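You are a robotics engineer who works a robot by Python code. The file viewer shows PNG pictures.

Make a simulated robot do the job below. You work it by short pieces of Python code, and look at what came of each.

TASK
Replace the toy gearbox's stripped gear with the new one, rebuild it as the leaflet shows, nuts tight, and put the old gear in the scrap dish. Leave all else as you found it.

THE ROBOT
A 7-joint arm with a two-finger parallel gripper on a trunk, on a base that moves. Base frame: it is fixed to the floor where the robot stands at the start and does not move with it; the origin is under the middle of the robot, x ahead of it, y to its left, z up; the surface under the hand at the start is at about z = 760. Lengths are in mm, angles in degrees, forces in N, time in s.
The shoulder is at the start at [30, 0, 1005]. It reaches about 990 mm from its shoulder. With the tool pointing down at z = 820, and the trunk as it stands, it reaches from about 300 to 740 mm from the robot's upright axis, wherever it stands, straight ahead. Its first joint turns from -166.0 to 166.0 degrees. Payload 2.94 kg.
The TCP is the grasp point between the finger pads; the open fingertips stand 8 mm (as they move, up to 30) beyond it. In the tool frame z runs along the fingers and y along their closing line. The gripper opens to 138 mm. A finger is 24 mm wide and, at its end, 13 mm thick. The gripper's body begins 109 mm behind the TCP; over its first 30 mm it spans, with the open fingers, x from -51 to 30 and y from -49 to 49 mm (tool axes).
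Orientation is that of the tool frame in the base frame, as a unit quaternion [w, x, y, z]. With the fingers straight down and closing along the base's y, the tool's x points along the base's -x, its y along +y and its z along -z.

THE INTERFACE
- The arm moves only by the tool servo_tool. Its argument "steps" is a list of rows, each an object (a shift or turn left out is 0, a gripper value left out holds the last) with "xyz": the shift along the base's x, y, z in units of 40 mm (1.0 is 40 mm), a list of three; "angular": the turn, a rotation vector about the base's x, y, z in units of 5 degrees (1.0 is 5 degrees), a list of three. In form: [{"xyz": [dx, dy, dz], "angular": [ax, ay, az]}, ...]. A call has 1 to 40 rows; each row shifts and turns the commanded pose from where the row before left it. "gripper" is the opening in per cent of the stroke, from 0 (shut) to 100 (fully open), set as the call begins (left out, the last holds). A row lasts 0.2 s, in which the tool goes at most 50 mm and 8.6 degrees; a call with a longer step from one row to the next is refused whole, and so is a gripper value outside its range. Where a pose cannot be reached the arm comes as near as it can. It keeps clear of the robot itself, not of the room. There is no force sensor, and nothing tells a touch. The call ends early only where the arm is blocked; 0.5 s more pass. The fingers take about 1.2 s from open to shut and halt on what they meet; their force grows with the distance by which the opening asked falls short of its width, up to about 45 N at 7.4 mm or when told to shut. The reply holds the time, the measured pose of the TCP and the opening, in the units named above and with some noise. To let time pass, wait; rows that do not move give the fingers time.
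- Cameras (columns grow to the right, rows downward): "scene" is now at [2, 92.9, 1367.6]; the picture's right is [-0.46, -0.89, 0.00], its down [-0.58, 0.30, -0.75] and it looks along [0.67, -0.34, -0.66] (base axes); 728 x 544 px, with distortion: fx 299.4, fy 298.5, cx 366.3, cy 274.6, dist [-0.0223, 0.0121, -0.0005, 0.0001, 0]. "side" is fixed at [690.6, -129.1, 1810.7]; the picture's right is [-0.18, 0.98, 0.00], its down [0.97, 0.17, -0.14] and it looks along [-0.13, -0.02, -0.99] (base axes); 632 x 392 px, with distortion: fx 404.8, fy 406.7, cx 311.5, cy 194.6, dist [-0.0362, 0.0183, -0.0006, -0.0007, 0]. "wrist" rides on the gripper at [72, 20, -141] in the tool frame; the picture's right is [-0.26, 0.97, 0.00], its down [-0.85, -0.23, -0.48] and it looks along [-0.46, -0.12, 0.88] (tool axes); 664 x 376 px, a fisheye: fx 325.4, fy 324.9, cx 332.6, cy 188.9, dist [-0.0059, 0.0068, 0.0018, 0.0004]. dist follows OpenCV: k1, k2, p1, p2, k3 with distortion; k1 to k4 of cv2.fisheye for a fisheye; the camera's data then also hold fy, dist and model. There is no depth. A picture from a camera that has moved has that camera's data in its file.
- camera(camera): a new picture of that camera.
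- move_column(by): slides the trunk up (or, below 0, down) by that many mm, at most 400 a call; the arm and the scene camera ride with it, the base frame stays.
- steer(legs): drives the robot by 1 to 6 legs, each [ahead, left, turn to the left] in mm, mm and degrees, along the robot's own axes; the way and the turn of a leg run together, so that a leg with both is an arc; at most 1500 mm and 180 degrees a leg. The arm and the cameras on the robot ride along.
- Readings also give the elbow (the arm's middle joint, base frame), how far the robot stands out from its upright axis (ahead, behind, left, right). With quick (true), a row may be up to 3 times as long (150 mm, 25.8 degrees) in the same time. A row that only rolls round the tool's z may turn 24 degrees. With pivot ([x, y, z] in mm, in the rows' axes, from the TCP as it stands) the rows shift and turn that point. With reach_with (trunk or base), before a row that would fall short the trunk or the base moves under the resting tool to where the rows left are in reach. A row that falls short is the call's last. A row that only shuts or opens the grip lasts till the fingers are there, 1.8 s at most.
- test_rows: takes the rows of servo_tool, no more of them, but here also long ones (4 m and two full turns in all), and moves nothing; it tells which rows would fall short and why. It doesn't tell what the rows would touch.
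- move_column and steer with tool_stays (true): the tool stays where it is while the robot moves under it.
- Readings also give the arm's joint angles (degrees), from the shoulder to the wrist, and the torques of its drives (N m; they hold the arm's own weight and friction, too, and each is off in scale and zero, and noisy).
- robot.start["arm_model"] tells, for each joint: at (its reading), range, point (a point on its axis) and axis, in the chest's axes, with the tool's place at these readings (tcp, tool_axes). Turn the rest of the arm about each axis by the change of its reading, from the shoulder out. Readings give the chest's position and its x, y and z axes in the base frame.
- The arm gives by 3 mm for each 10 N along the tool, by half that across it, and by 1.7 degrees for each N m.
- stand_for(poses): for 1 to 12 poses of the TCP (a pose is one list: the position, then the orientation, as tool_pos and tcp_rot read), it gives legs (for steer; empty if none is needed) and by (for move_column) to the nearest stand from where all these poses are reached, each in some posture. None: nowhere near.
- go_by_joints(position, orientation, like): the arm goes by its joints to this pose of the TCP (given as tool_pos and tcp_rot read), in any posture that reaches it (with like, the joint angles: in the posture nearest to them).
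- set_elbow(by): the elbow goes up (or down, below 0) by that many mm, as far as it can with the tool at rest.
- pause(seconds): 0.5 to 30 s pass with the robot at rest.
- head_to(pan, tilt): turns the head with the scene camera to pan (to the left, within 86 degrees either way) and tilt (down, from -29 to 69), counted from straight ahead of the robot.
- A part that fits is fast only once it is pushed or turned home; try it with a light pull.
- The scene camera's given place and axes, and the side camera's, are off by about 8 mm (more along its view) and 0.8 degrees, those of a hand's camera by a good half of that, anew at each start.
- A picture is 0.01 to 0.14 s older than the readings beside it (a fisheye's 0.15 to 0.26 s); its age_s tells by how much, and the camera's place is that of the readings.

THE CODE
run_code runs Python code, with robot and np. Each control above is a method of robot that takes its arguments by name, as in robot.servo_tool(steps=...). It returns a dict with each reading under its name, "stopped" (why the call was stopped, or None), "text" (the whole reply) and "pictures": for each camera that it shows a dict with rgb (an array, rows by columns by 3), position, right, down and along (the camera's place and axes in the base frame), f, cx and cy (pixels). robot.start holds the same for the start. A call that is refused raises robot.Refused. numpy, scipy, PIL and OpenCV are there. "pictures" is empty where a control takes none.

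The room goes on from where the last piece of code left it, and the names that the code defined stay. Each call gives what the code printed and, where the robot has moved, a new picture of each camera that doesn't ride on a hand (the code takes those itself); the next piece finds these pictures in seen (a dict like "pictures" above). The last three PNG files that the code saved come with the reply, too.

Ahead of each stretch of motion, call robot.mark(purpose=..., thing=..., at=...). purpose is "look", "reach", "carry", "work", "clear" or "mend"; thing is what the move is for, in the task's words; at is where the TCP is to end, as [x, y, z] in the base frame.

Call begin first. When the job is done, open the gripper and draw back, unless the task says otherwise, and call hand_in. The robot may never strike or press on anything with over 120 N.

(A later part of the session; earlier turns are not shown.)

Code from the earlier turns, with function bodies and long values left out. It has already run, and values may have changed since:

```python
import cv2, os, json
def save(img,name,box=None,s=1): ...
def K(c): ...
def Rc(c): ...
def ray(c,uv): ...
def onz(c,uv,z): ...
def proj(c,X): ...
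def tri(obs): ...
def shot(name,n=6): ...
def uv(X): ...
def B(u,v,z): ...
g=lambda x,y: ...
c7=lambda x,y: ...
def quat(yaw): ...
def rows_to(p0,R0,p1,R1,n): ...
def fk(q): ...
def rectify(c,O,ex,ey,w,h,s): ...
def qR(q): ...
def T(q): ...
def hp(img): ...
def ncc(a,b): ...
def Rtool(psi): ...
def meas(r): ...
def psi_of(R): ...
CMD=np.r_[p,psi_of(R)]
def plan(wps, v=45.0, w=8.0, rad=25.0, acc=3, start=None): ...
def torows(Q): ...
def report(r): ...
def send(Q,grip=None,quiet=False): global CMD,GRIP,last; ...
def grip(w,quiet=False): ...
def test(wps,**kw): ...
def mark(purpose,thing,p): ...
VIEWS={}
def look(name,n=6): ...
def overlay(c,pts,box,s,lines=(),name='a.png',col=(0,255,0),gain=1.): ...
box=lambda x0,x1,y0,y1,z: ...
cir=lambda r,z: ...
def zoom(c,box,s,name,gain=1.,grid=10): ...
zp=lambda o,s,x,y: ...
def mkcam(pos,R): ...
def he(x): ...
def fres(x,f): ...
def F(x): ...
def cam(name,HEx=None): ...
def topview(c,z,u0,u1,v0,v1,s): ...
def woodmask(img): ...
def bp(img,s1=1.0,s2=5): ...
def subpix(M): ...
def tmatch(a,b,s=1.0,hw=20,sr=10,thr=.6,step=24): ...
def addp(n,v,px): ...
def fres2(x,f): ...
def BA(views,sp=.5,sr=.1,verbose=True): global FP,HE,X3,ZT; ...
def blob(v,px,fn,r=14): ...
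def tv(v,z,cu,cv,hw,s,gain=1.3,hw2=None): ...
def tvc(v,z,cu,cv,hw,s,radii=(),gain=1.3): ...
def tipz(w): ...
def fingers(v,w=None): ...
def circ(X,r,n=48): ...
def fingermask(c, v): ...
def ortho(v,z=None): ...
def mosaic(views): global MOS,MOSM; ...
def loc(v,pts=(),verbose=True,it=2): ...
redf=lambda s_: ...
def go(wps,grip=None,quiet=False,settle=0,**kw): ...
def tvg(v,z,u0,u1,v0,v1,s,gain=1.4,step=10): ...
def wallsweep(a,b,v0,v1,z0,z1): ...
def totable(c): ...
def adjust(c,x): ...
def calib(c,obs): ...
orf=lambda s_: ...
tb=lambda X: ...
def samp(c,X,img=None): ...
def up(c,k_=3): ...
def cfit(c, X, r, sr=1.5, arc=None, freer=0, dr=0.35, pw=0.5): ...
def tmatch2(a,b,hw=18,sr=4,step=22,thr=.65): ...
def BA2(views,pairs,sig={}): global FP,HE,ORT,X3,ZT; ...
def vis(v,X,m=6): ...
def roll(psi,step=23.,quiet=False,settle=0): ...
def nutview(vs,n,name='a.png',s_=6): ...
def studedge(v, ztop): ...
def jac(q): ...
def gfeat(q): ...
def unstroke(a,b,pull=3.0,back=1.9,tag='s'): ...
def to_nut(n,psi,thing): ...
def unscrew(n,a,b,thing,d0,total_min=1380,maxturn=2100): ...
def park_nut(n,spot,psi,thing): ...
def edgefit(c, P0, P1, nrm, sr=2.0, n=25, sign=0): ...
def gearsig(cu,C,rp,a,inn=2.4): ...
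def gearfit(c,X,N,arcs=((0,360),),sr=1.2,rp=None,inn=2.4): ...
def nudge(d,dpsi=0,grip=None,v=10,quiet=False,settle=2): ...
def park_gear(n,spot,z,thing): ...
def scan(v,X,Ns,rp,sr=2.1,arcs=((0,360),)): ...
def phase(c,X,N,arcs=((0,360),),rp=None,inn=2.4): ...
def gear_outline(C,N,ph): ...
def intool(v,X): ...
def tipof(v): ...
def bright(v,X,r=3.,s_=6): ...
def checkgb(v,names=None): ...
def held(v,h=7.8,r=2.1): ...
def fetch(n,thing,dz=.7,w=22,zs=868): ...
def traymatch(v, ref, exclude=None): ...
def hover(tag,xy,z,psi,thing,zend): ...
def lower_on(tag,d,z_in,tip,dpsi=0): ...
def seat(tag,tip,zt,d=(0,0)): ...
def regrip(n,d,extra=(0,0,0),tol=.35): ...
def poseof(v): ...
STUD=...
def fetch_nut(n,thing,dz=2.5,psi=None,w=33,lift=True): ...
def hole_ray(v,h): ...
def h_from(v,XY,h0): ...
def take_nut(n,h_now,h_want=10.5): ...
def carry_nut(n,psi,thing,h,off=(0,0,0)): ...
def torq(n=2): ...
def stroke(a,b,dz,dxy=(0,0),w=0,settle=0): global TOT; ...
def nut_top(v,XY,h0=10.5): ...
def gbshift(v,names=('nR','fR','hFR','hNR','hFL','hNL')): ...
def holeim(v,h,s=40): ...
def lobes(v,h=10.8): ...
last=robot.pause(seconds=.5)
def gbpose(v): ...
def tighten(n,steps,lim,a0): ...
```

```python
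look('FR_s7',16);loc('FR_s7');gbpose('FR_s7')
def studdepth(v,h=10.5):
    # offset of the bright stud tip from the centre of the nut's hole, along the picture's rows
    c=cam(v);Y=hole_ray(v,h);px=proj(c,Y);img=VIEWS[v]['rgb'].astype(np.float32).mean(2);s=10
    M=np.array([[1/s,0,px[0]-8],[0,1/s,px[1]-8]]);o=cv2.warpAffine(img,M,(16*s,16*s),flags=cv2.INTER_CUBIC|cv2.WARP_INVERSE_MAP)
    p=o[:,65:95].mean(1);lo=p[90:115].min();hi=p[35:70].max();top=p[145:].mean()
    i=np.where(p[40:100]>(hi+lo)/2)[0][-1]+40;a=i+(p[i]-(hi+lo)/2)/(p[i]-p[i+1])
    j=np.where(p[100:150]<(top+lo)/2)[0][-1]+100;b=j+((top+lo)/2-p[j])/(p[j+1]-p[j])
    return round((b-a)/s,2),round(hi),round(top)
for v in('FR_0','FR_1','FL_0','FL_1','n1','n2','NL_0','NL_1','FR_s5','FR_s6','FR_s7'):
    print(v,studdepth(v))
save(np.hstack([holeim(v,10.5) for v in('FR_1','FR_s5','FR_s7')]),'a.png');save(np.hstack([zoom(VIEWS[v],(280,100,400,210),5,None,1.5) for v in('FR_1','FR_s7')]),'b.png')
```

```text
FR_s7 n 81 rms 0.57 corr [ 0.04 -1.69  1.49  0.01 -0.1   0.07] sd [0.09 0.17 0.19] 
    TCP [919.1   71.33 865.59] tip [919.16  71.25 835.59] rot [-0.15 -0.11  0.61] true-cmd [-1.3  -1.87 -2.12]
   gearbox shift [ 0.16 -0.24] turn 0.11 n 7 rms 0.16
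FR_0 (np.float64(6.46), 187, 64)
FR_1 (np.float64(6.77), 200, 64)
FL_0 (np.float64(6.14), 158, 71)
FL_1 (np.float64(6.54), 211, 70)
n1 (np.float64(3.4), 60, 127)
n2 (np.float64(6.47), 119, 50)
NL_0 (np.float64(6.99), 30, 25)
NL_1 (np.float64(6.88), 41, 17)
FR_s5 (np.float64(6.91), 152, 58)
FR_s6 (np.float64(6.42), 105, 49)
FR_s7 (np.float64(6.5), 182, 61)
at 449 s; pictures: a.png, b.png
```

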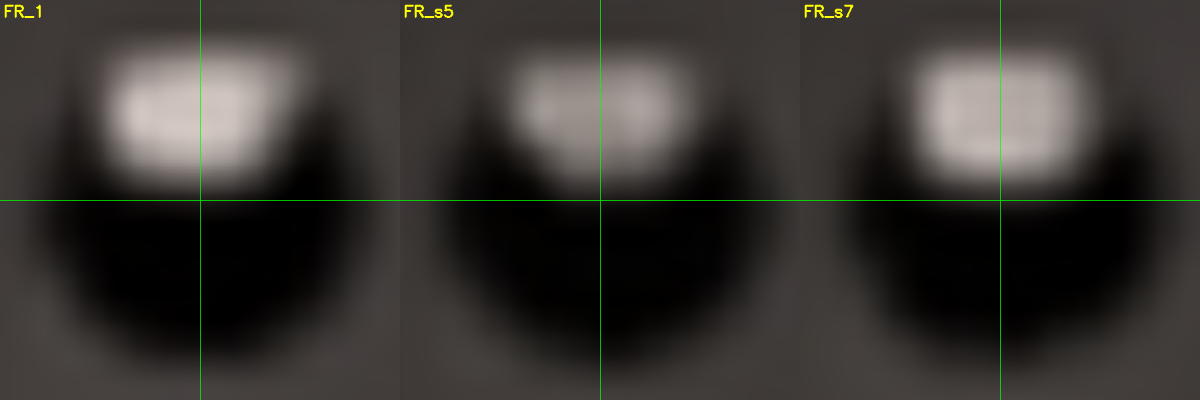

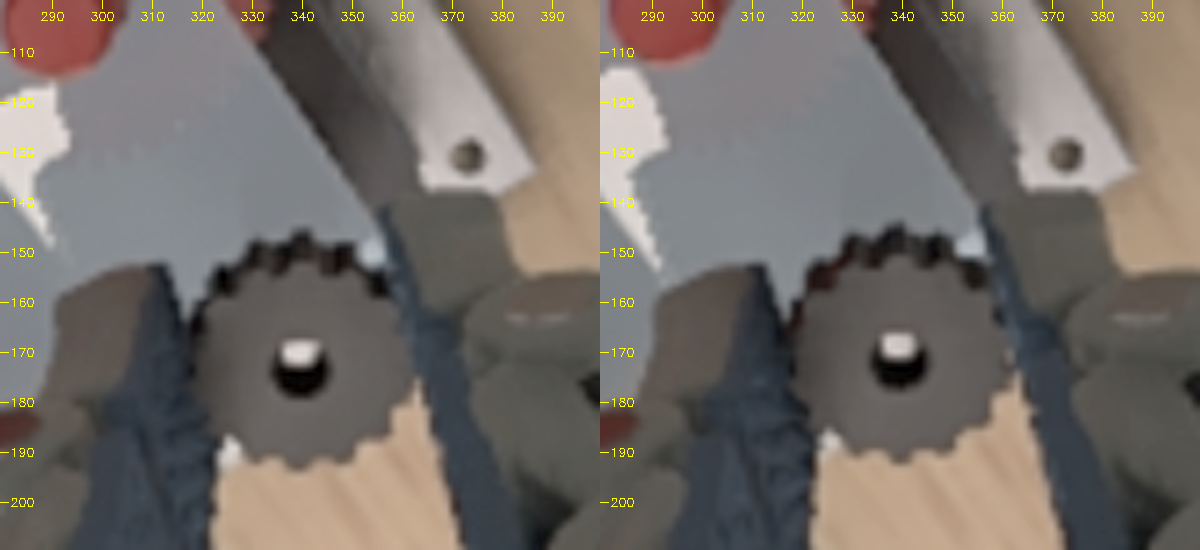

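```python
grip(32,quiet=True); roll(-44,quiet=True); grip(19,quiet=True);print(last['gripper_width'],last['joint torques'])
tighten('FR',[8]*8,.44,-.05)
```

```text
24.3 [-0.26, -19.68, -1.51, -5.74, 0.01, -0.1, 0.03]
-52.0 24.3 [0.26, -19.28, -1.5, -6.17, 0.1, 0.29, 0.31] read yaw 0.57
   gearbox shift [0.14 0.05] turn 0.16 n 3 rms 0.18
   lobes (11.2, 2.0) yaw [-0.18 -0.26  0.72]
-60.0 24.3 [-0.42, -19.26, -1.82, -5.39, 0.16, -0.05, 0.33] read yaw 0.36
   gearbox shift [ 0.26 -0.03] turn -0.27 n 3 rms 0.14
   lobes (3.9, 1.9) yaw [-0.18 -0.16  0.72]
-68.0 24.3 [0.21, -19.71, -1.76, -5.44, 0.11, -0.11, 0.37] read yaw 0.50
   gearbox shift [0.21 0.03] turn -0.25 n 3 rms 0.08
   lobes (22.6, 1.8) yaw [ 0.13 -0.12  0.77]
-76.0 24.3 [-0.25, -19.29, -1.93, -6.1, 0.19, 0.08, 0.34] read yaw 0.54
   gearbox shift [ 0.04 -0.49] turn 0.32 n 3 rms 0.08
   lobes (14.4, 1.7) yaw [ 0.06 -0.22  0.74]
-84.0 24.3 [-0.15, -19.18, -2.29, -5.85, 0.13, 0.05, 0.41] read yaw 0.61
   gearbox shift [ 0.26 -0.49] turn -0.03 n 5 rms 0.11
   lobes (8.9, 1.6) yaw [ 0.06 -0.26  0.72]
-92.0 24.3 [-0.04, -19.72, -2.17, -5.41, 0.11, -0.23, 0.2] read yaw 0.34
   gearbox shift [ 0.22 -0.43] turn -0.07 n 5 rms 0.12
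   lobes (8.7, 1.3) yaw [-0.   -0.24  0.32]
-100.0 24.3 [0.57, -19.16, -2.34, -6.01, 0.14, 0.29, 0.35] read yaw 0.28
   gearbox shift [ 0.13 -0.22] turn 0.01 n 6 rms 0.15
   lobes (8.1, 1.2) yaw [-0.06 -0.18  0.47]
-108.0 24.3 [0.55, -18.94, -2.57, -5.73, 0.11, 0.25, 0.4] read yaw 0.64
   gearbox shift [ 0.13 -0.12] turn 0.04 n 7 rms 0.17
   lobes (2.6, 1.0) yaw [-0.06 -0.12  0.72]
at 459 s; pictures: scene, side
```

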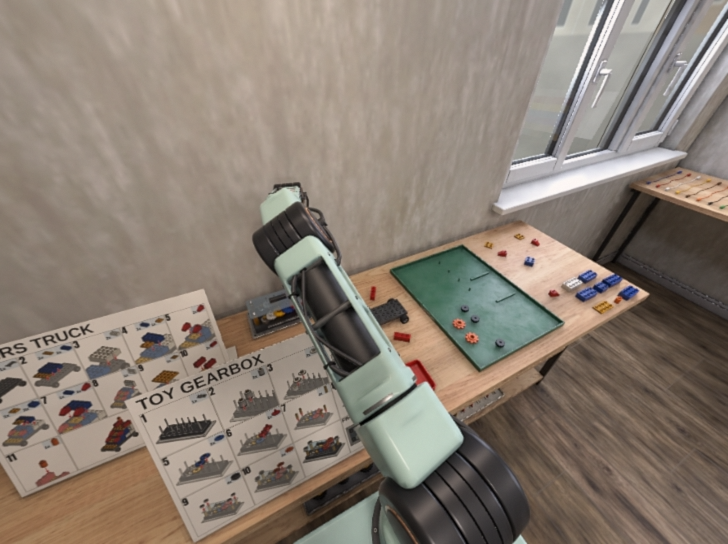

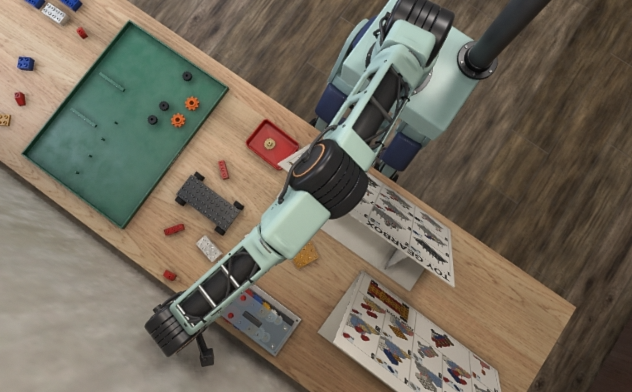

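```python
mark('clear','far right nut',(919,72,890))
grip(33,quiet=True)
fetch_nut('NL','near left nut',dz=6.5)
d=traymatch('NL_f','NL_set')
def nutr(v,h):
    Y=hole_ray(v,h);c=up(cam(v));psi=VIEWS[v]['cmd'][3];a=np.radians(psi+np.arange(-103,103,1.));D=np.c_[np.cos(a),np.sin(a),0*a];rs=np.arange(9.5,14.01,.1)
    S=samp(c,Y+rs[:,None,None]*D[None],c['rgb']).astype(float);g=S[...,1]-S[...,0];g0=g[:5].mean(0);g1=g[-5:].mean(0)
    f=np.clip((g1-g)/(g1-g0),0,1);r=rs[0]+f.sum(0)*.1;A=np.c_[np.ones(len(a)),np.cos(a),np.sin(a),np.cos(14*a),np.sin(14*a)];x=np.linalg.lstsq(A,r,rcond=None)[0];return x[:3]
print('FR_f',nutr('FR_f',13.5));print('NL_f',nutr('NL_f',10.8),hole_ray('NL_f',10.8)-tipof('NL_f'))
save(np.hstack([zoom(VIEWS[v],(280,100,400,210),5,None,1.5) for v in('NL_set','NL_f')]),'a.png')
```

```text
t 465.8 cmd [ 655.  -362.   800.3   70. ] err [-1.4  -0.09 -0.4 ] rot [0.   0.   0.28] w 33.2 stop None 
   q [51.2, 60.7, 3.9, 68.8, -4.2, 50.8, -116.5] tq [-0.04, -18.48, 0.95, -5.18, -0.06, -0.07, 0.12]
NL_f vs NL_set n 96 inl 89 tip shift [0.62 0.45 2.55] sd [0.04 0.03 0.04]
FR_f [12.   -0.23 -0.39]
NL_f [11.76 -0.05 -0.09] [-0.95 -1.29 10.8 ]
at 466 s; pictures: scene, side, a.png
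```

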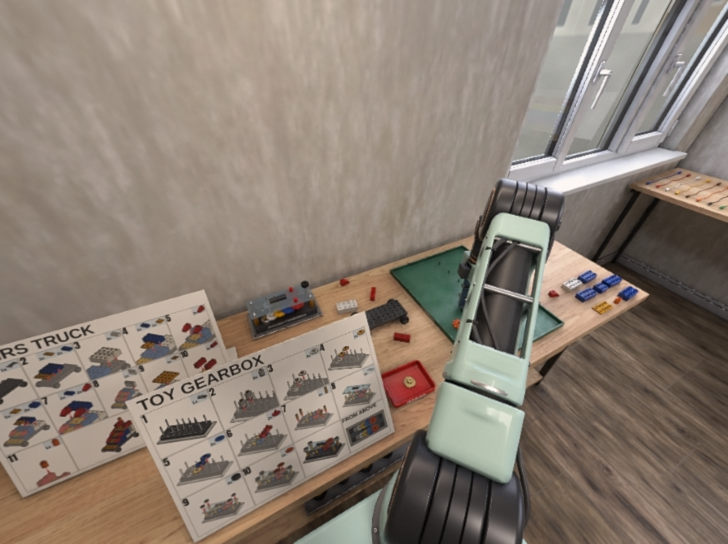

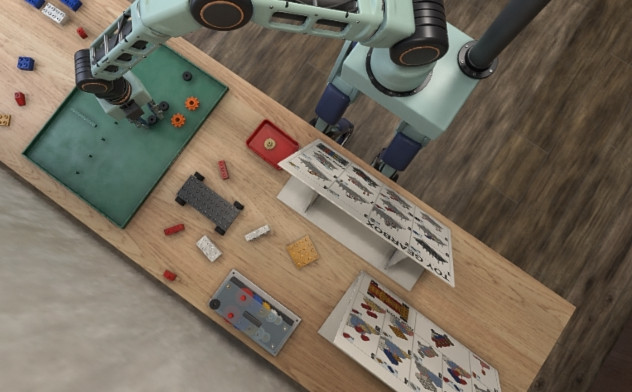

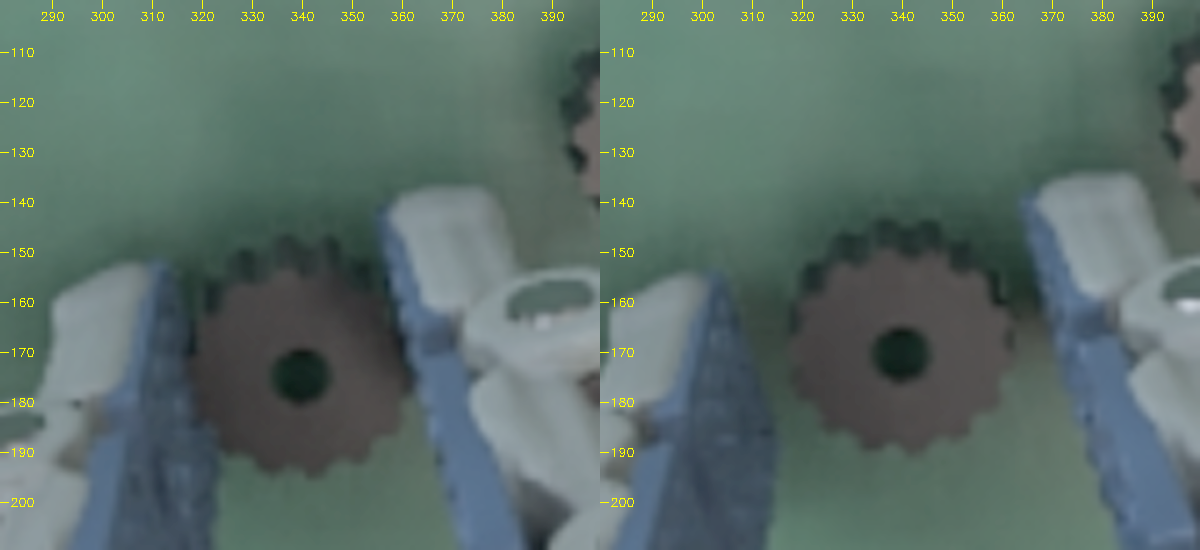

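```python
h=take_nut('NL',8.7)
if 23<last['gripper_width']<26:
    tip,H=carry_nut('NL',192,'near left nut',h,(-.5,-1.3,-1.5))
    gbpose('NL_h');gbshift('NL_h')
    save(VIEWS['NL_h']['rgb'],'a.png');save(zoom(VIEWS['NL_h'],(260,90,440,240),5,None,1.5),'b.png')
```

```text
nudge [-0.46 -0.48 -1.8 ]
NL_g2 vs NL_f n 100 inl 88 tip shift [-0.31 -0.86 -2.12] sd [0.04 0.03 0.04]
w 24.6 h 10.81888318129354 off [ 0.19  0.52 10.82]
t 472.2 cmd [870.7  240.35 879.98 192.  ] err [-0.37 -0.47 -3.08] rot [-0.04 -0.25  0.04] w 24.6 stop None 
   q [4.4, 60.2, 32.7, 63.4, -31.4, 64.3, -163.7] tq [0.05, -17.89, 4.24, -5.37, -0.04, 0.03, 0.04]
NL_h n 45 rms 0.73 corr [-1.36 -0.74  0.64  0.07  0.05 -0.06] sd [0.15 0.13 0.16] 
    TCP [868.98 239.13 877.54] tip [869.08 239.15 847.54] rot [ 0.04 -0.21 -0.03] true-cmd [-1.72 -1.22 -2.44]
   gearbox marks [('pY', [0.0, 0.24]), ('pB', [-0.08, 0.07]), ('fW', [-0.08, 0.02]), ('fY', [-0.1, -0.02]), ('fB', [-0.22, -0.05]), ('sNR', [-0.02, 0.06])]
hole [868.3  238.98 858.36] rel [-0.78 -0.18 10.82] need [1.9  0.07]
   gearbox shift [-0.05  0.05] turn -0.01 n 7 rms 0.11
NL_h [('nR', [0.21, 0.04], 4.82), ('fR', [-0.04, 0.1], 4.75), ('hFR', [-0.15, 0.05], 2.67), ('hNR', [-2.0, 1.58], 2.36), ('hFL', [0.18, 0.06], 2.57), ('hNL', [0.59, 0.68], 2.66)]
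at 472 s; pictures: scene, side, a.png, b.png
```

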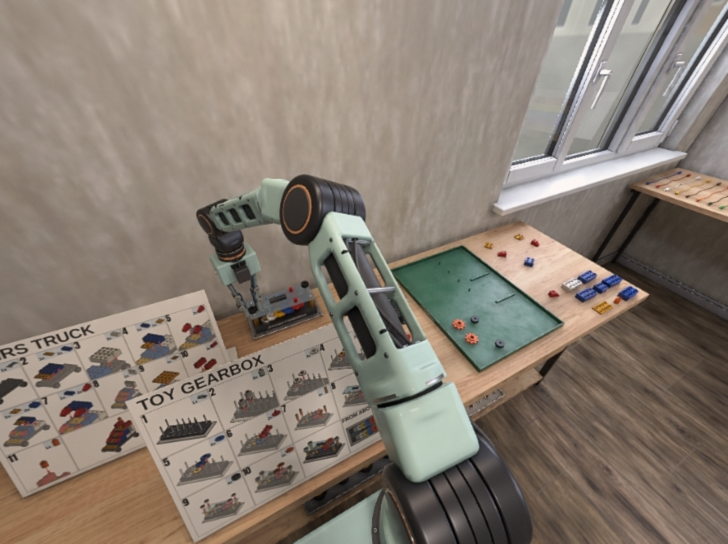

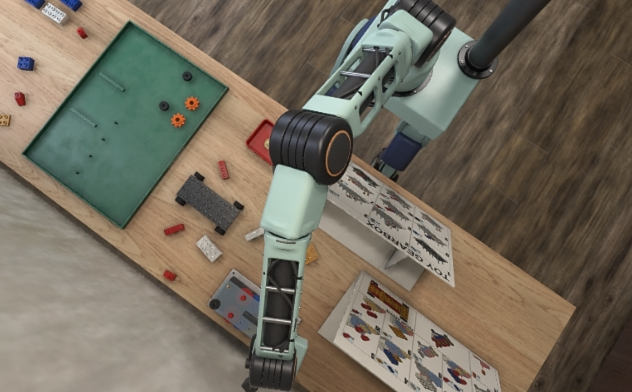

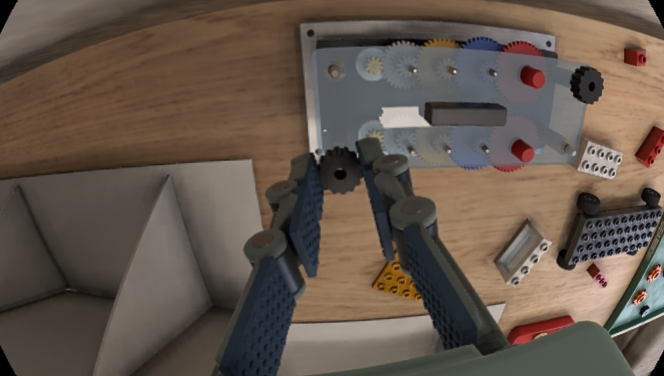

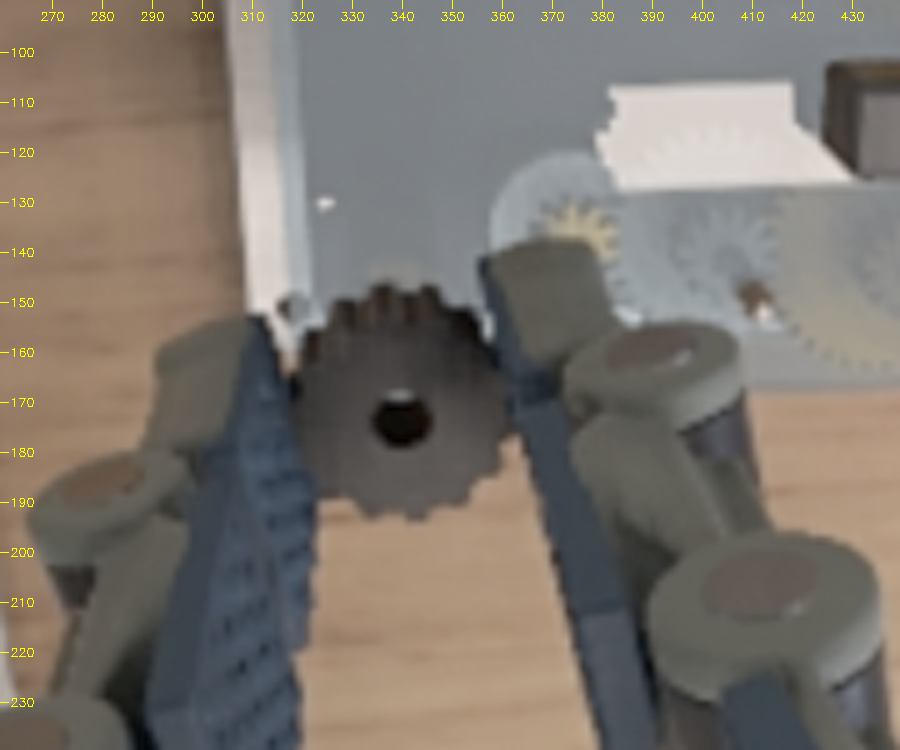

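```python
def put_nut(n,dxy,tip,h,rel):
    X=STUD[n];zb=tip[2]+h-13.8;free=last['joint torques'][1]
    go([(CMD[0]+dxy[0],CMD[1]+dxy[1],CMD[2]-1.2,CMD[3],3),(CMD[0]+dxy[0],CMD[1]+dxy[1],CMD[2]-(zb-838.8),CMD[3],3)],settle=2)
    look(n+'_a',8);tip=loc(n+'_a');x=gbpose(n+'_a');e=X-(tip[:2]+rel);print('left',e)
    if last['joint torques'][1]-free>1.6 or np.linalg.norm(e)>1.2: print('CHECK');return tip
    zb=tip[2]+h-13.8
    go([(CMD[0]+e[0]*.8,CMD[1]+e[1]*.8,CMD[2]-(zb-836.7)-1.3,CMD[3],2)],settle=2)
    look(n+'_b',8);tip=loc(n+'_b');gbpose(n+'_b');print('nut bottom',tip[2]+h-13.8,'dj2',last['joint torques'][1]-free);return tip
STUD['NL']=np.array([870.25,239.05])
tip=put_nut('NL',(1.2,0),tip,h,np.array([-.54,-.11]))
```

```text
t 473.3 cmd [871.9  240.35 874.22 192.  ] err [-1.72 -1.32 -2.42] rot [-0.04 -0.25  0.04] w 24.6 stop None 
   q [4.4, 60.8, 32.6, 63.2, -31.5, 63.9, -163.7] tq [0.29, -18.35, 4.22, -5.21, -0.05, -0.08, 0.1]
NL_a n 40 rms 0.76 corr [-0.26 -0.15  0.2   0.08  0.05 -0.07] sd [0.16 0.14 0.18] 
    TCP [869.91 238.88 872.  ] tip [870.02 238.9  842.  ] rot [ 0.05 -0.21 -0.03] true-cmd [-1.99 -1.47 -2.22]
   gearbox shift [-0.1   0.01] turn 0.08 n 7 rms 0.09
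left [0.77 0.26]
t 474.2 cmd [872.51 240.56 870.6  192.  ] err [-2.82 -1.2  -2.2 ] rot [-0.14 -0.29  0.04] w 24.6 stop None 
   q [4.3, 61.0, 32.5, 63.2, -31.7, 63.7, -163.6] tq [0.96, -18.17, 4.18, -5.04, -0.05, 0.03, 0.02]
NL_b n 37 rms 0.71 corr [ 0.17 -0.23  0.61  0.11  0.07 -0.05] sd [0.18 0.15 0.2 ] 
    TCP [869.87 239.12 869.01] tip [869.98 239.1  839.01] rot [-0.03 -0.22 -0.01] true-cmd [-2.65 -1.44 -1.6 ]
   gearbox shift [-0.24 -0.05] turn 0.10 n 7 rms 0.09
nut bottom 836.0266710148369 dj2 -0.28000000000000114
at 474 s; pictures: scene, side
```

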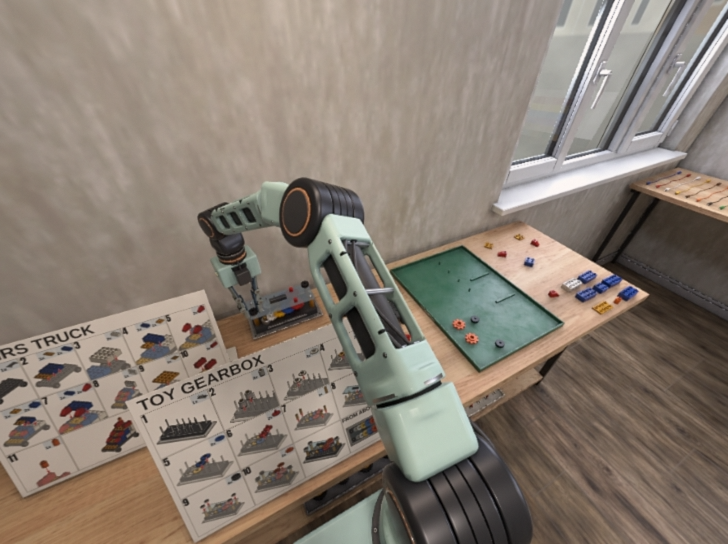

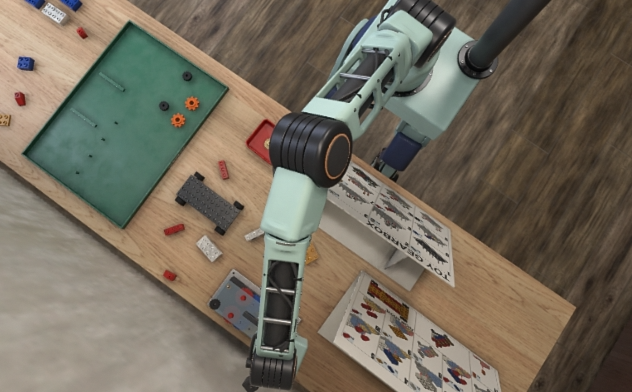

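```python
nudge([-.5,.1,-1.6],v=3)
look('NL_c',8);tip=loc('NL_c');gbpose('NL_c')
```

```text
t 474.9 cmd [872.01 240.66 869.   192.  ] err [-2.32 -1.3  -0.6 ] rot [ 0.   -0.36  0.04] w 24.6 stop None 
   q [4.2, 61.1, 32.4, 63.2, -31.7, 63.6, -163.6] tq [0.63, -16.46, 3.5, -4.68, -0.09, -0.1, 0.1]
NL_c n 36 rms 0.69 corr [ 0.29 -0.25  0.65 -0.02  0.07 -0.05] sd [0.18 0.16 0.22] 
    TCP [869.98 239.11 869.05] tip [870.14 239.09 839.05] rot [-0.02 -0.3  -0.01] true-cmd [-2.03 -1.55  0.04]
   gearbox shift [-0.14 -0.09] turn 0.10 n 7 rms 0.10
at 475 s; pictures: scene, side
```

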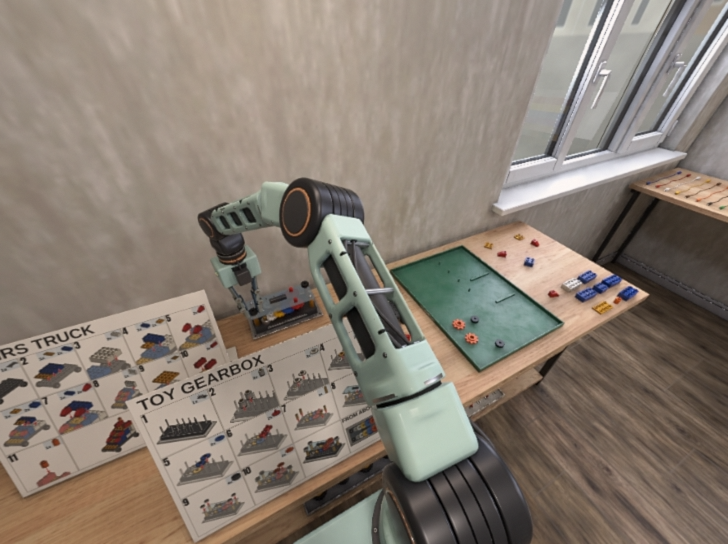

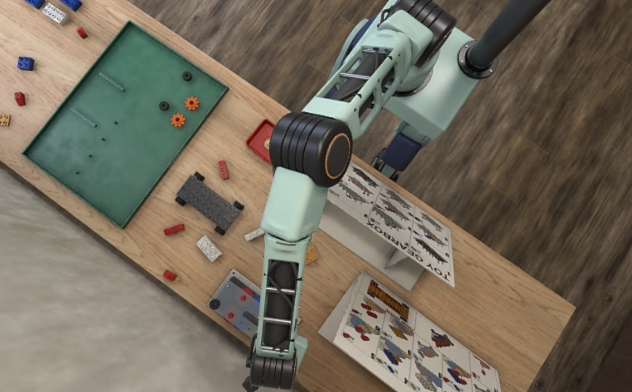

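```python
for v in('NL_0','NL_1','NL_e','FL_0','FL_1','FL_e','FR_0','FR_1','FR_e','FR_h','FR_s1','FR_s7','n1','n2','n3','n4','n5','n6','n7','n8','n9'):
    if 'pf' in VIEWS[v]: print(v,VIEWS[v]['cmd'],tipof(v),tipof(v)+[0,0,30]-VIEWS[v]['cmd'][:3])
```

```text
NL_0 [867.98 240.19 864.9  -14.  ] [867.69 239.26 836.62] [-0.29 -0.93  1.72]
NL_1 [869.68 240.09 863.5  -14.  ] [869.13 239.2  834.23] [-0.55 -0.89  0.73]
NL_e [869.68 240.09 869.78 196.  ] [869.1  238.28 839.95] [-0.59 -1.81  0.17]
FL_0 [ 917.71  240.32  865.4  -108.  ] [915.62 237.57 836.88] [-2.08 -2.75  1.48]
FL_1 [ 919.71  241.47  863.8  -108.  ] [917.41 238.61 833.88] [-2.3  -2.86  0.08]
FL_e [919.71 241.47 870.05 135.  ] [920.29 240.95 842.09] [ 0.58 -0.52  2.04]
FR_0 [ 918.9   73.5  865.  -108. ] [917.63  72.46 833.99] [-1.27 -1.04 -1.01]
FR_1 [ 920.2   73.1  866.  -108. ] [918.86  71.86 834.57] [-1.34 -1.24 -1.43]
FR_e [920.2   73.1  872.25 135.  ] [919.89  72.66 845.17] [-0.31 -0.44  2.92]
FR_h [919.6   72.8  878.45 135.  ] [917.45  71.14 846.15] [-2.15 -1.66 -2.31]
FR_s1 [ 920.4    73.    870.05 -108.  ] [919.28  71.86 838.89] [-1.12 -1.14 -1.17]
FR_s7 [ 920.4    73.2   867.71 -108.  ] [919.16  71.25 835.59] [-1.24 -1.95 -2.12]
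n1 [ 869.   72.  884. -150.] [869.13  70.   854.44] [ 0.13 -2.    0.44]
n2 [ 869.19   73.31  865.06 -150.  ] [869.15  71.08 834.93] [-0.04 -2.23 -0.13]
n3 [869.19  73.31 865.06 160.  ] [869.14  71.09 835.83] [-0.05 -2.22  0.77]
n4 [ 869.19   73.31  865.06 -180.  ] [868.97  71.09 835.47] [-0.23 -2.22  0.41]
n5 [869.19  73.31 868.06 180.  ] [869.96  70.73 836.44] [ 0.76 -2.59 -1.62]
n6 [869.19  73.31 869.26 180.  ] [868.48  70.91 837.9 ] [-0.71 -2.4  -1.36]
n7 [869.19  73.31 870.36 180.  ] [868.12  71.12 838.7 ] [-1.07 -2.19 -1.66]
n8 [869.19  73.31 871.46 180.  ] [868.48  71.64 840.93] [-0.71 -1.67 -0.53]
n9 [869.19  73.31 893.46 180.  ] [868.47  71.31 863.66] [-0.72 -2.    0.2 ]
at 475 s; pictures: none, as the robot has not moved
```

```python
mark('work','near left nut',(870,239,865))
roll(2,settle=2); TOT=190
look('NL_s1',8);tip=loc('NL_s1');gbpose('NL_s1');H=hole_ray('NL_s1',11.4);print(H,H-tip)
```

```text
t 477.4 cmd [872.01 240.66 869.     2.  ] err [-2.47 -0.27 -0.9 ] rot [0.2  0.17 0.29] w 24.6 stop None 
   q [-15.3, 57.4, -6.9, 62.9, 6.9, 60.3, 6.2] tq [0.92, -18.02, -0.25, -5.97, -0.04, -0.93, 0.0]
NL_s1 n 97 rms 0.65 corr [ 0.15 -1.22  0.3  -0.11 -0.09  0.29] sd [0.1  0.07 0.18] 
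    TCP [869.68 239.17 868.4 ] tip [869.64 239.21 838.4 ] rot [0.08 0.08 0.59] true-cmd [-2.33 -1.49 -0.61]
   gearbox shift [-0.28  0.26] turn 0.10 n 3 rms 0.09
[869.72 239.36 849.8 ] [ 0.08  0.15 11.4 ]
at 477 s; pictures: scene, side
```

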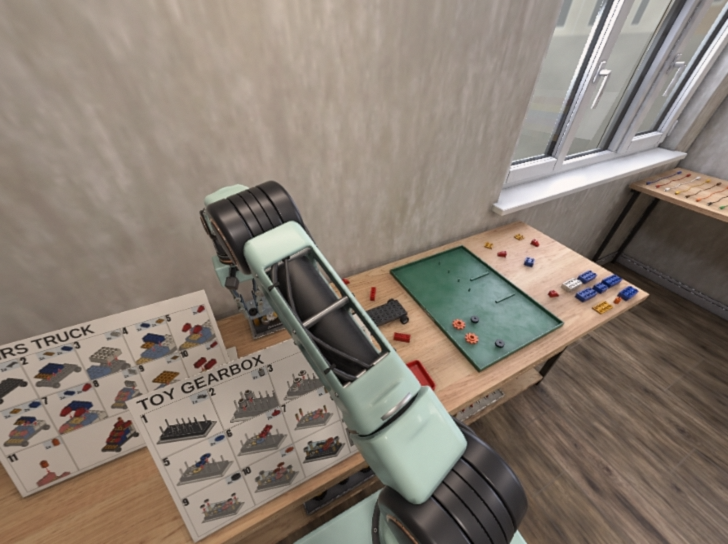

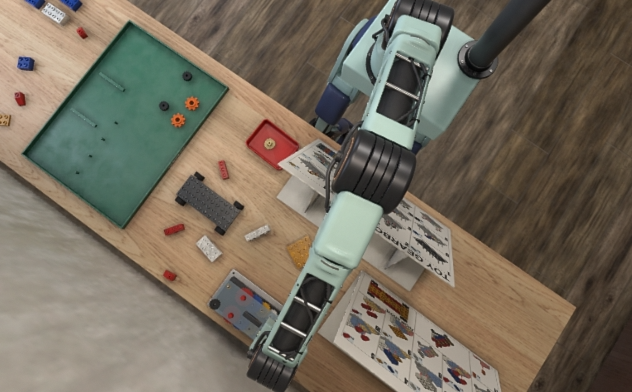

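```python
stroke(192,2,1.3,(.3,0))
for i in range(5): stroke(192,2,-.53,settle=2 if i==4 else 0)
look('NL_s7',8);tip=loc('NL_s7');gbpose('NL_s7');H=hole_ray('NL_s7',11);print(H,H-tip,studdepth('NL_s7'))
```

```text
380 w 24.3 24.3 
  free [  0.3  -18.29  -0.08  -0.03   0.  ] shut [ -0.52 -17.79   0.14   0.     0.12] end [ -0.29 -19.07   0.14  -1.33   0.05]
570 w 24.5 24.5 
  free [  0.49 -18.12   0.04  -0.08   0.14] shut [  1.14 -18.49  -0.23   0.06   0.09] end [ -0.93 -19.86   0.21  -0.99   0.07]
760 w 24.6 24.6 
  free [  0.45 -18.85  -0.09  -0.08   0.12] shut [  0.8  -17.91   0.08  -0.02  -0.04] end [ -0.64 -19.24  -0.1   -1.43   0.14]
950 w 24.2 24.2 
  free [  0.31 -18.17  -0.1   -0.04   0.08] shut [  0.2  -18.54  -0.17  -0.11   0.18] end [  0.63 -19.03  -0.29  -0.72   0.05]
1140 w 24.7 24.7 
  free [  0.09 -18.61  -0.1   -0.03   0.08] shut [  1.03 -18.28  -0.19   0.09   0.04] end [ -0.41 -19.84   0.2   -0.91   0.09]
1330 w 24.2 24.2 
  free [  0.41 -18.32  -0.13  -0.06   0.12] shut [ -0.01 -18.12  -0.22   0.12   0.16] end [ -0.03 -19.66   0.23  -0.82   0.12]
NL_s7 n 95 rms 0.67 corr [-0.08 -1.04  0.31  0.08 -0.    0.49] sd [0.1  0.07 0.17] 
    TCP [869.54 239.16 865.31] tip [869.47 239.24 835.31] rot [0.16 0.14 0.42] true-cmd [-2.77 -1.5  -2.35]
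   gearbox shift [-0.39  0.35] turn 0.09 n 2 rms 0.00
[870.37 239.29 846.31] [ 0.9   0.04 11.  ] (np.float64(7.2), 37, 19)
at 516 s; pictures: scene, side
```

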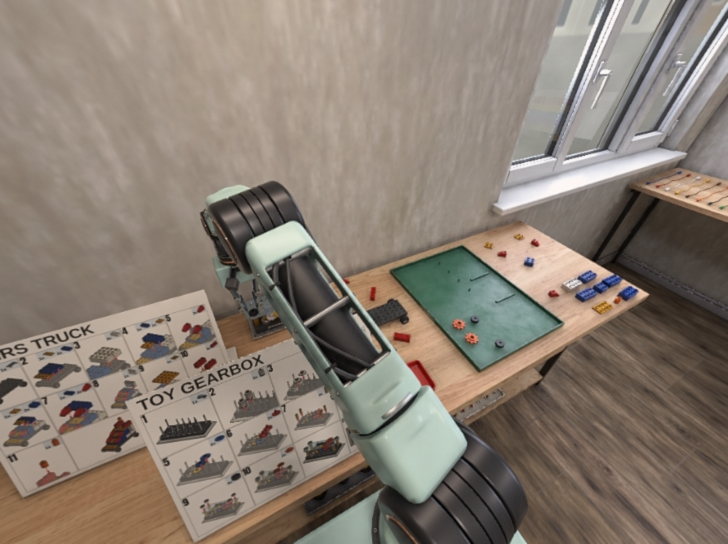

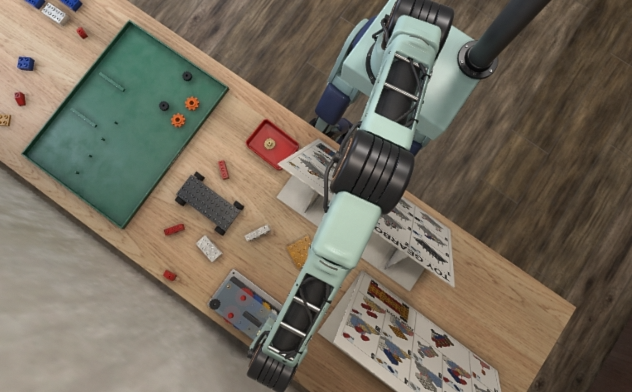

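```python
nudge([.2,0,-.6],grip=32,quiet=True,settle=1); roll(192,quiet=True); grip(18.7,quiet=True);print(last['gripper_width'],last['joint torques'])
tighten('NL',[120,35,22,18],.40,.09)
```

```text
23.8 [0.43, -18.11, 4.64, -5.4, 0.08, 0.07, 0.0]
72.0 23.8 [-0.97, -18.77, 2.11, -7.23, 0.27, -1.19, 0.37] read yaw 0.17
   gearbox shift [-0.7   0.18] turn 0.16 n 2 rms 0.09
   lobes (7.9, 1.4) yaw [0.17 0.19 0.54]
37.0 24.2 [-0.55, -18.8, 1.33, -7.32, 0.3, -1.07, 0.3] read yaw 0.31
   gearbox shift [-0.4   0.33] turn 0.22 n 3 rms 0.07
   lobes (24.7, 1.6) yaw [-0.27  0.29  0.51]
15.0 24.2 [0.22, -19.98, 1.06, -6.8, 0.35, -0.89, 0.37] read yaw 0.27
   gearbox shift [-0.3   0.34] turn -0.04 n 2 rms 0.13
   lobes (4.8, 1.6) yaw [0.01 0.33 0.75]
-3.0 24.2 [-0.74, -19.71, -0.15, -7.05, 0.4, -0.73, 0.41] read yaw 0.01
   gearbox shift [-0.39  0.33] turn 0.05 n 3 rms 0.19
   lobes (13.9, 1.8) yaw [0.08 0.14 0.3 ]
at 525 s; pictures: scene, side
```

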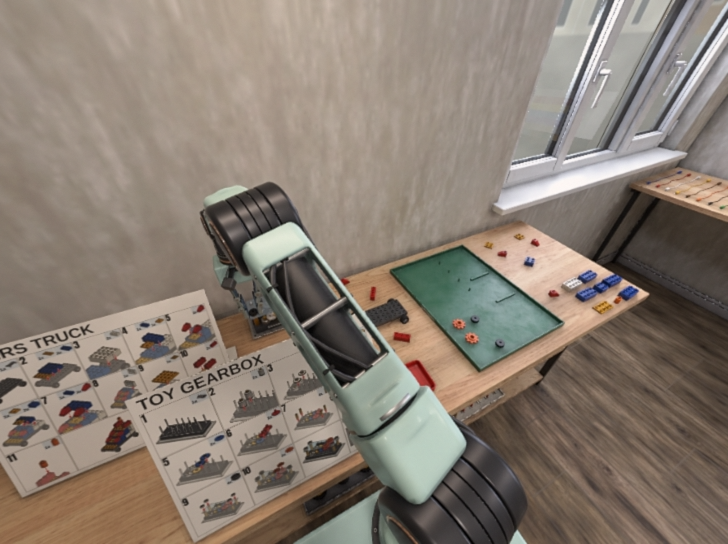

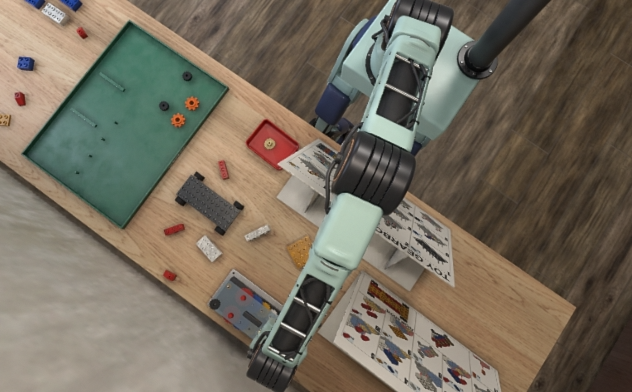

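```python
mark('clear','near left nut',(870,239,890))
grip(33,quiet=True)
fetch_nut('FL','far left nut',dz=4.2)
d=traymatch('FL_f','FL_set')
print('FL_f',nutr('FL_f',10.5),hole_ray('FL_f',10.5)-tipof('FL_f'),'set',hole_ray('FL_set',10.5)-tipof('FL_set'),'NL ref',nutr('NL_f',9.3))
save(np.hstack([zoom(VIEWS[v],(280,100,400,210),5,None,1.5) for v in('FL_set','FL_f')]),'a.png')
```

```text
t 530.5 cmd [ 605.  -362.   799.5   50. ] err [-2.03 -0.09 -2.5 ] rot [-0.05  0.25  0.07] w 32.5 stop None 
   q [54.6, 55.9, 3.0, 78.9, -3.8, 45.5, -100.0] tq [-0.14, -17.69, 0.79, -5.02, -0.04, -0.07, 0.13]
FL_f vs FL_set n 94 inl 87 tip shift [-2.27 -0.27  1.18] sd [0.03 0.03 0.04]
FL_f [12.03 -0.39 -0.44] [ 3.3   1.23 10.5 ] set [ 1.21  1.11 10.5 ] NL ref [11.86 -0.04 -0.08]
at 531 s; pictures: scene, side, a.png
```

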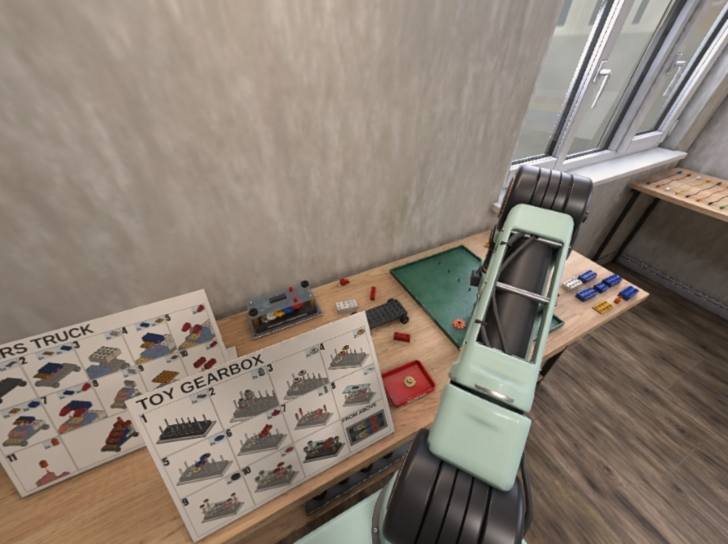

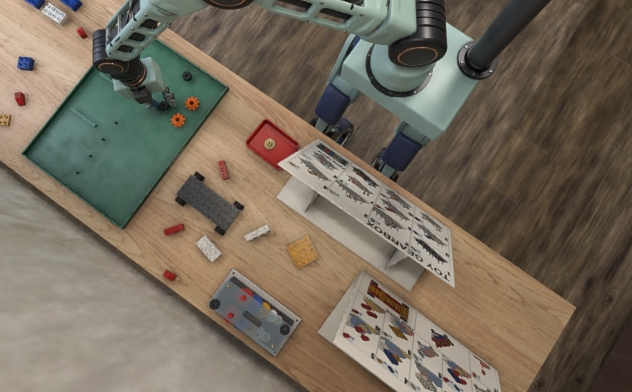

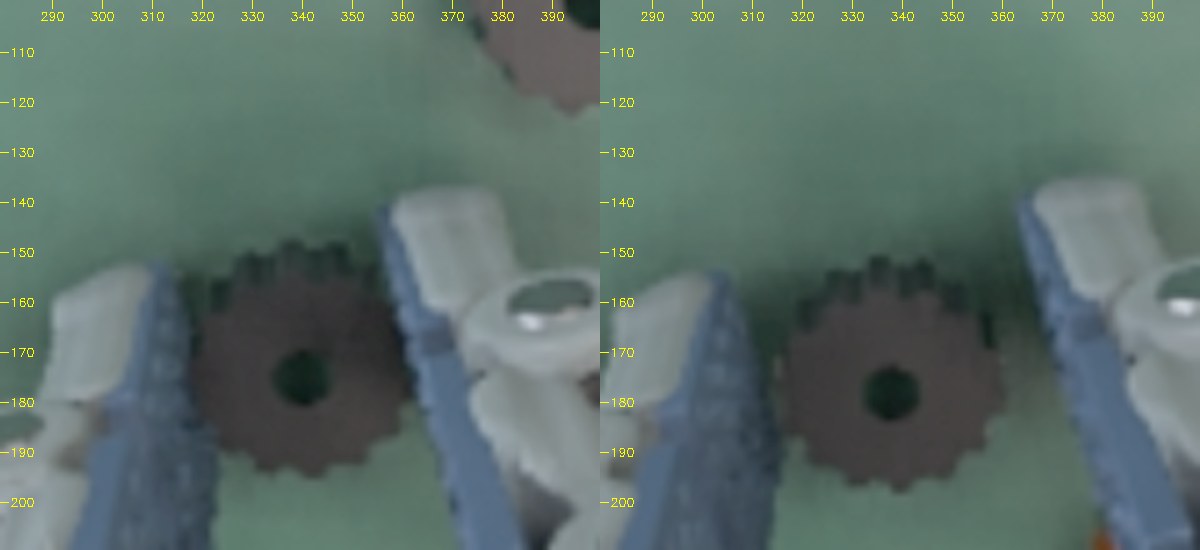

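```python
h=take_nut('FL',11.9,10.8)
if 23<last['gripper_width']<26:
    tip,H=carry_nut('FL',134,'far left nut',h,(-1,-.8,-1.5))
    gbpose('FL_h');gbshift('FL_h')
    save(VIEWS['FL_h']['rgb'],'a.png');save(zoom(VIEWS['FL_h'],(260,90,440,240),5,None,1.5),'b.png')
```

```text
nudge [2.76 0.81 1.1 ]
FL_g2 vs FL_f n 85 inl 84 tip shift [2.97 0.5  1.61] sd [0.04 0.03 0.05]
w 24.4 h 10.292208269034768 off [ 0.14  0.05 10.29]
t 536.7 cmd [921.   239.6  880.51 134.  ] err [-0.99 -2.39 -0.61] rot [-0.   -0.    0.05] w 24.4 stop None 
   q [-3.3, 69.1, 22.7, 39.9, -22.1, 73.8, -115.6] tq [0.63, -20.04, 2.83, -5.74, 0.02, -0.06, 0.0]
FL_h n 62 rms 0.54 corr [ 0.3   0.44 -0.74  0.    0.02  0.06] sd [0.08 0.2  0.24] 
    TCP [920.31 237.66 879.16] tip [920.3  237.66 849.16] rot [0.   0.02 0.11] true-cmd [-0.69 -1.94 -1.35]
   gearbox marks [('pY', [-0.27, 0.11]), ('pB', [-0.31, 0.01]), ('fW', [-0.24, -0.22]), ('fY', [-0.19, 0.04]), ('fB', [-0.28, 0.03])]
hole [920.12 237.71 859.45] rel [-0.18  0.05 10.29] need [-0.12  1.09]
   gearbox shift [-0.23  0.02] turn -0.02 n 6 rms 0.11
FL_h [('nR', [-0.01, 0.11], 4.71), ('hFL', [0.17, 0.32], 2.45)]
at 537 s; pictures: scene, side, a.png, b.png
```

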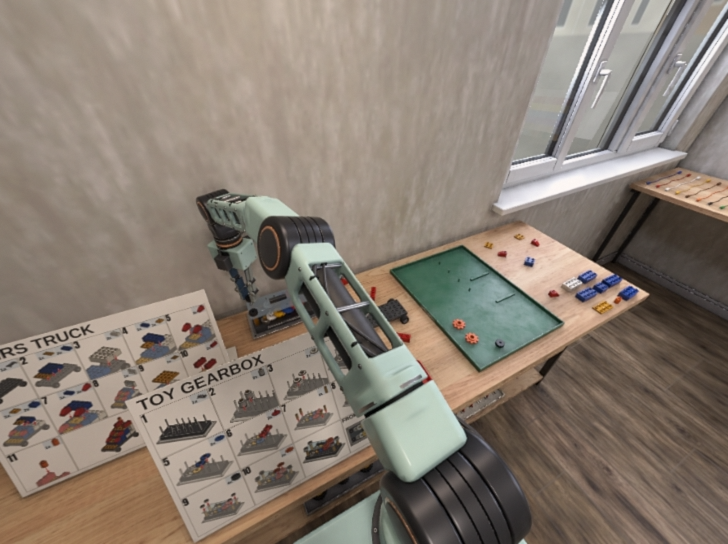

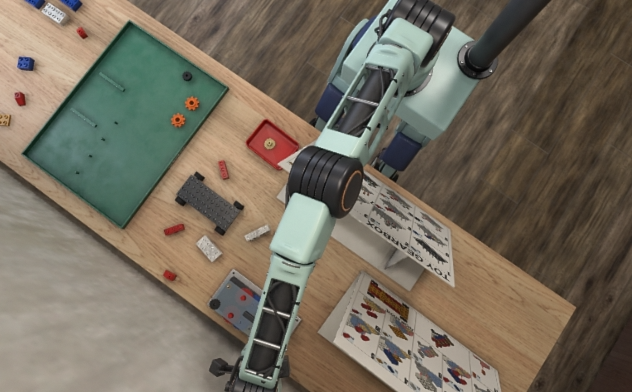

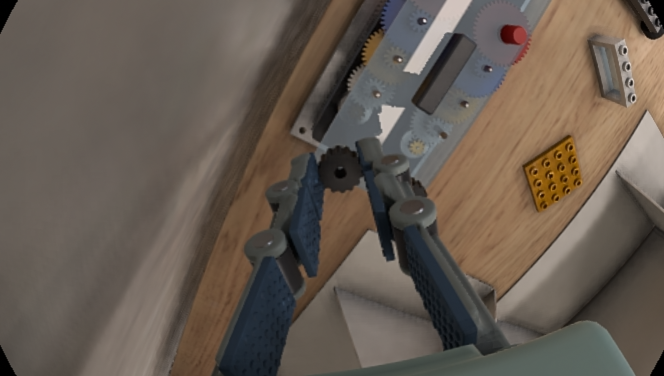

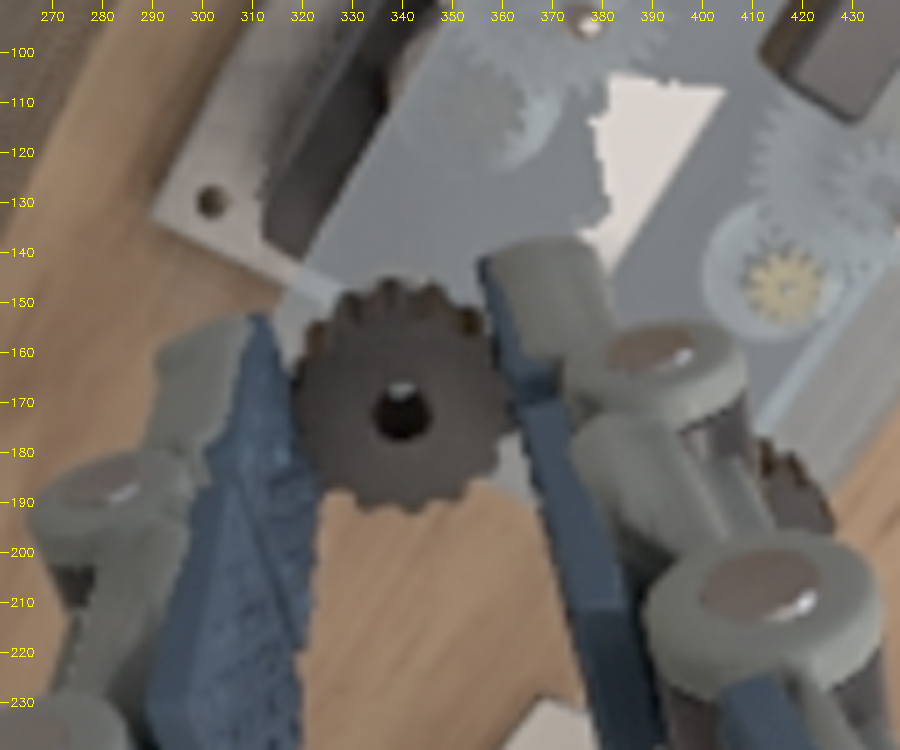

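```python
STUD['FL']=np.array([919.9,238.75])
tip=put_nut('FL',(-.4,1.0),tip,h,np.array([-.04,.14]))
```

```text
t 537.7 cmd [920.6  240.6  873.66 134.  ] err [-1.28 -0.51  0.04] rot [-0.13 -0.09  0.05] w 24.4 stop None 
   q [-3.4, 69.1, 22.6, 40.6, -22.2, 73.0, -115.2] tq [-0.29, -18.49, 2.77, -5.15, 0.19, 0.55, 0.02]
FL_a n 61 rms 0.61 corr [-0.14 -1.06  0.04  0.09 -0.02  0.06] sd [0.09 0.2  0.24] 
    TCP [919.18 239.03 873.74] tip [919.24 239.01 843.74] rot [-0.05 -0.12  0.12] true-cmd [-1.42 -1.57  0.08]
   gearbox shift [-0.23  0.27] turn 0.11 n 7 rms 0.12
left [ 0.7 -0.4]
t 538.8 cmd [921.16 240.28 868.83 134.  ] err [-2.18 -1.12  1.57] rot [-0.15 -0.2   0.05] w 24.4 stop None 
   q [-3.4, 69.4, 22.5, 40.6, -22.3, 72.6, -115.2] tq [-0.35, -15.82, 2.79, -3.67, 0.38, 0.38, 0.07]
FL_b n 61 rms 0.57 corr [ 0.76 -0.47  0.72  0.04 -0.08  0.05] sd [0.09 0.2  0.24] 
    TCP [919.74 238.7  871.12] tip [919.89 238.64 841.12] rot [-0.11 -0.28  0.1 ] true-cmd [-1.42 -1.59  2.29]
   gearbox shift [-0.27  0.29] turn -0.02 n 7 rms 0.17
nut bottom 837.6135682078216 dj2 4.219999999999999
at 539 s; pictures: scene, side
```

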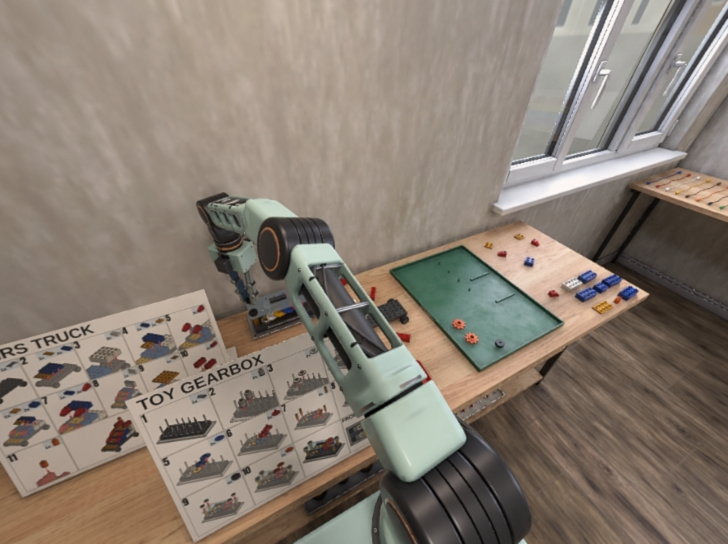

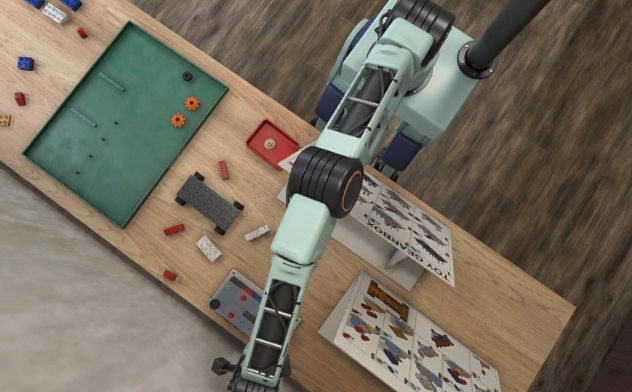

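```python
mark('work','far left nut',(920,239,865))
nudge([0,-.1,1.5],settle=0,quiet=True);print(last['joint torques'])
roll(-84,settle=2); TOT=218
look('FL_s1',8);tip=loc('FL_s1');gbpose('FL_s1');H=hole_ray('FL_s1',9.5);print(H,H-tip)
```

```text
[-0.38, -16.91, 2.79, -3.96, 0.39, 0.45, 0.08]
t 541.9 cmd [921.16 240.18 870.33 -84.  ] err [-1.52  0.17  1.27] rot [0.31 0.09 0.54] w 24.4 stop None 
   q [-14.8, 68.6, -11.4, 40.2, 11.4, 72.0, 90.9] tq [0.9, -17.68, -0.6, -4.76, -0.23, 0.0, 0.06]
FL_s1 n 100 rms 0.63 corr [ 0.09 -1.08 -0.59 -0.05 -0.14  0.25] sd [0.04 0.16 0.23] 
    TCP [919.73 239.27 871.01] tip [919.76 239.41 841.01] rot [ 0.26 -0.05  0.79] true-cmd [-1.43 -0.91  0.67]
   gearbox shift [ 0.01 -0.21] turn -0.03 n 3 rms 0.10
[919.83 238.94 850.51] [ 0.07 -0.47  9.5 ]
at 542 s; pictures: scene, side
```

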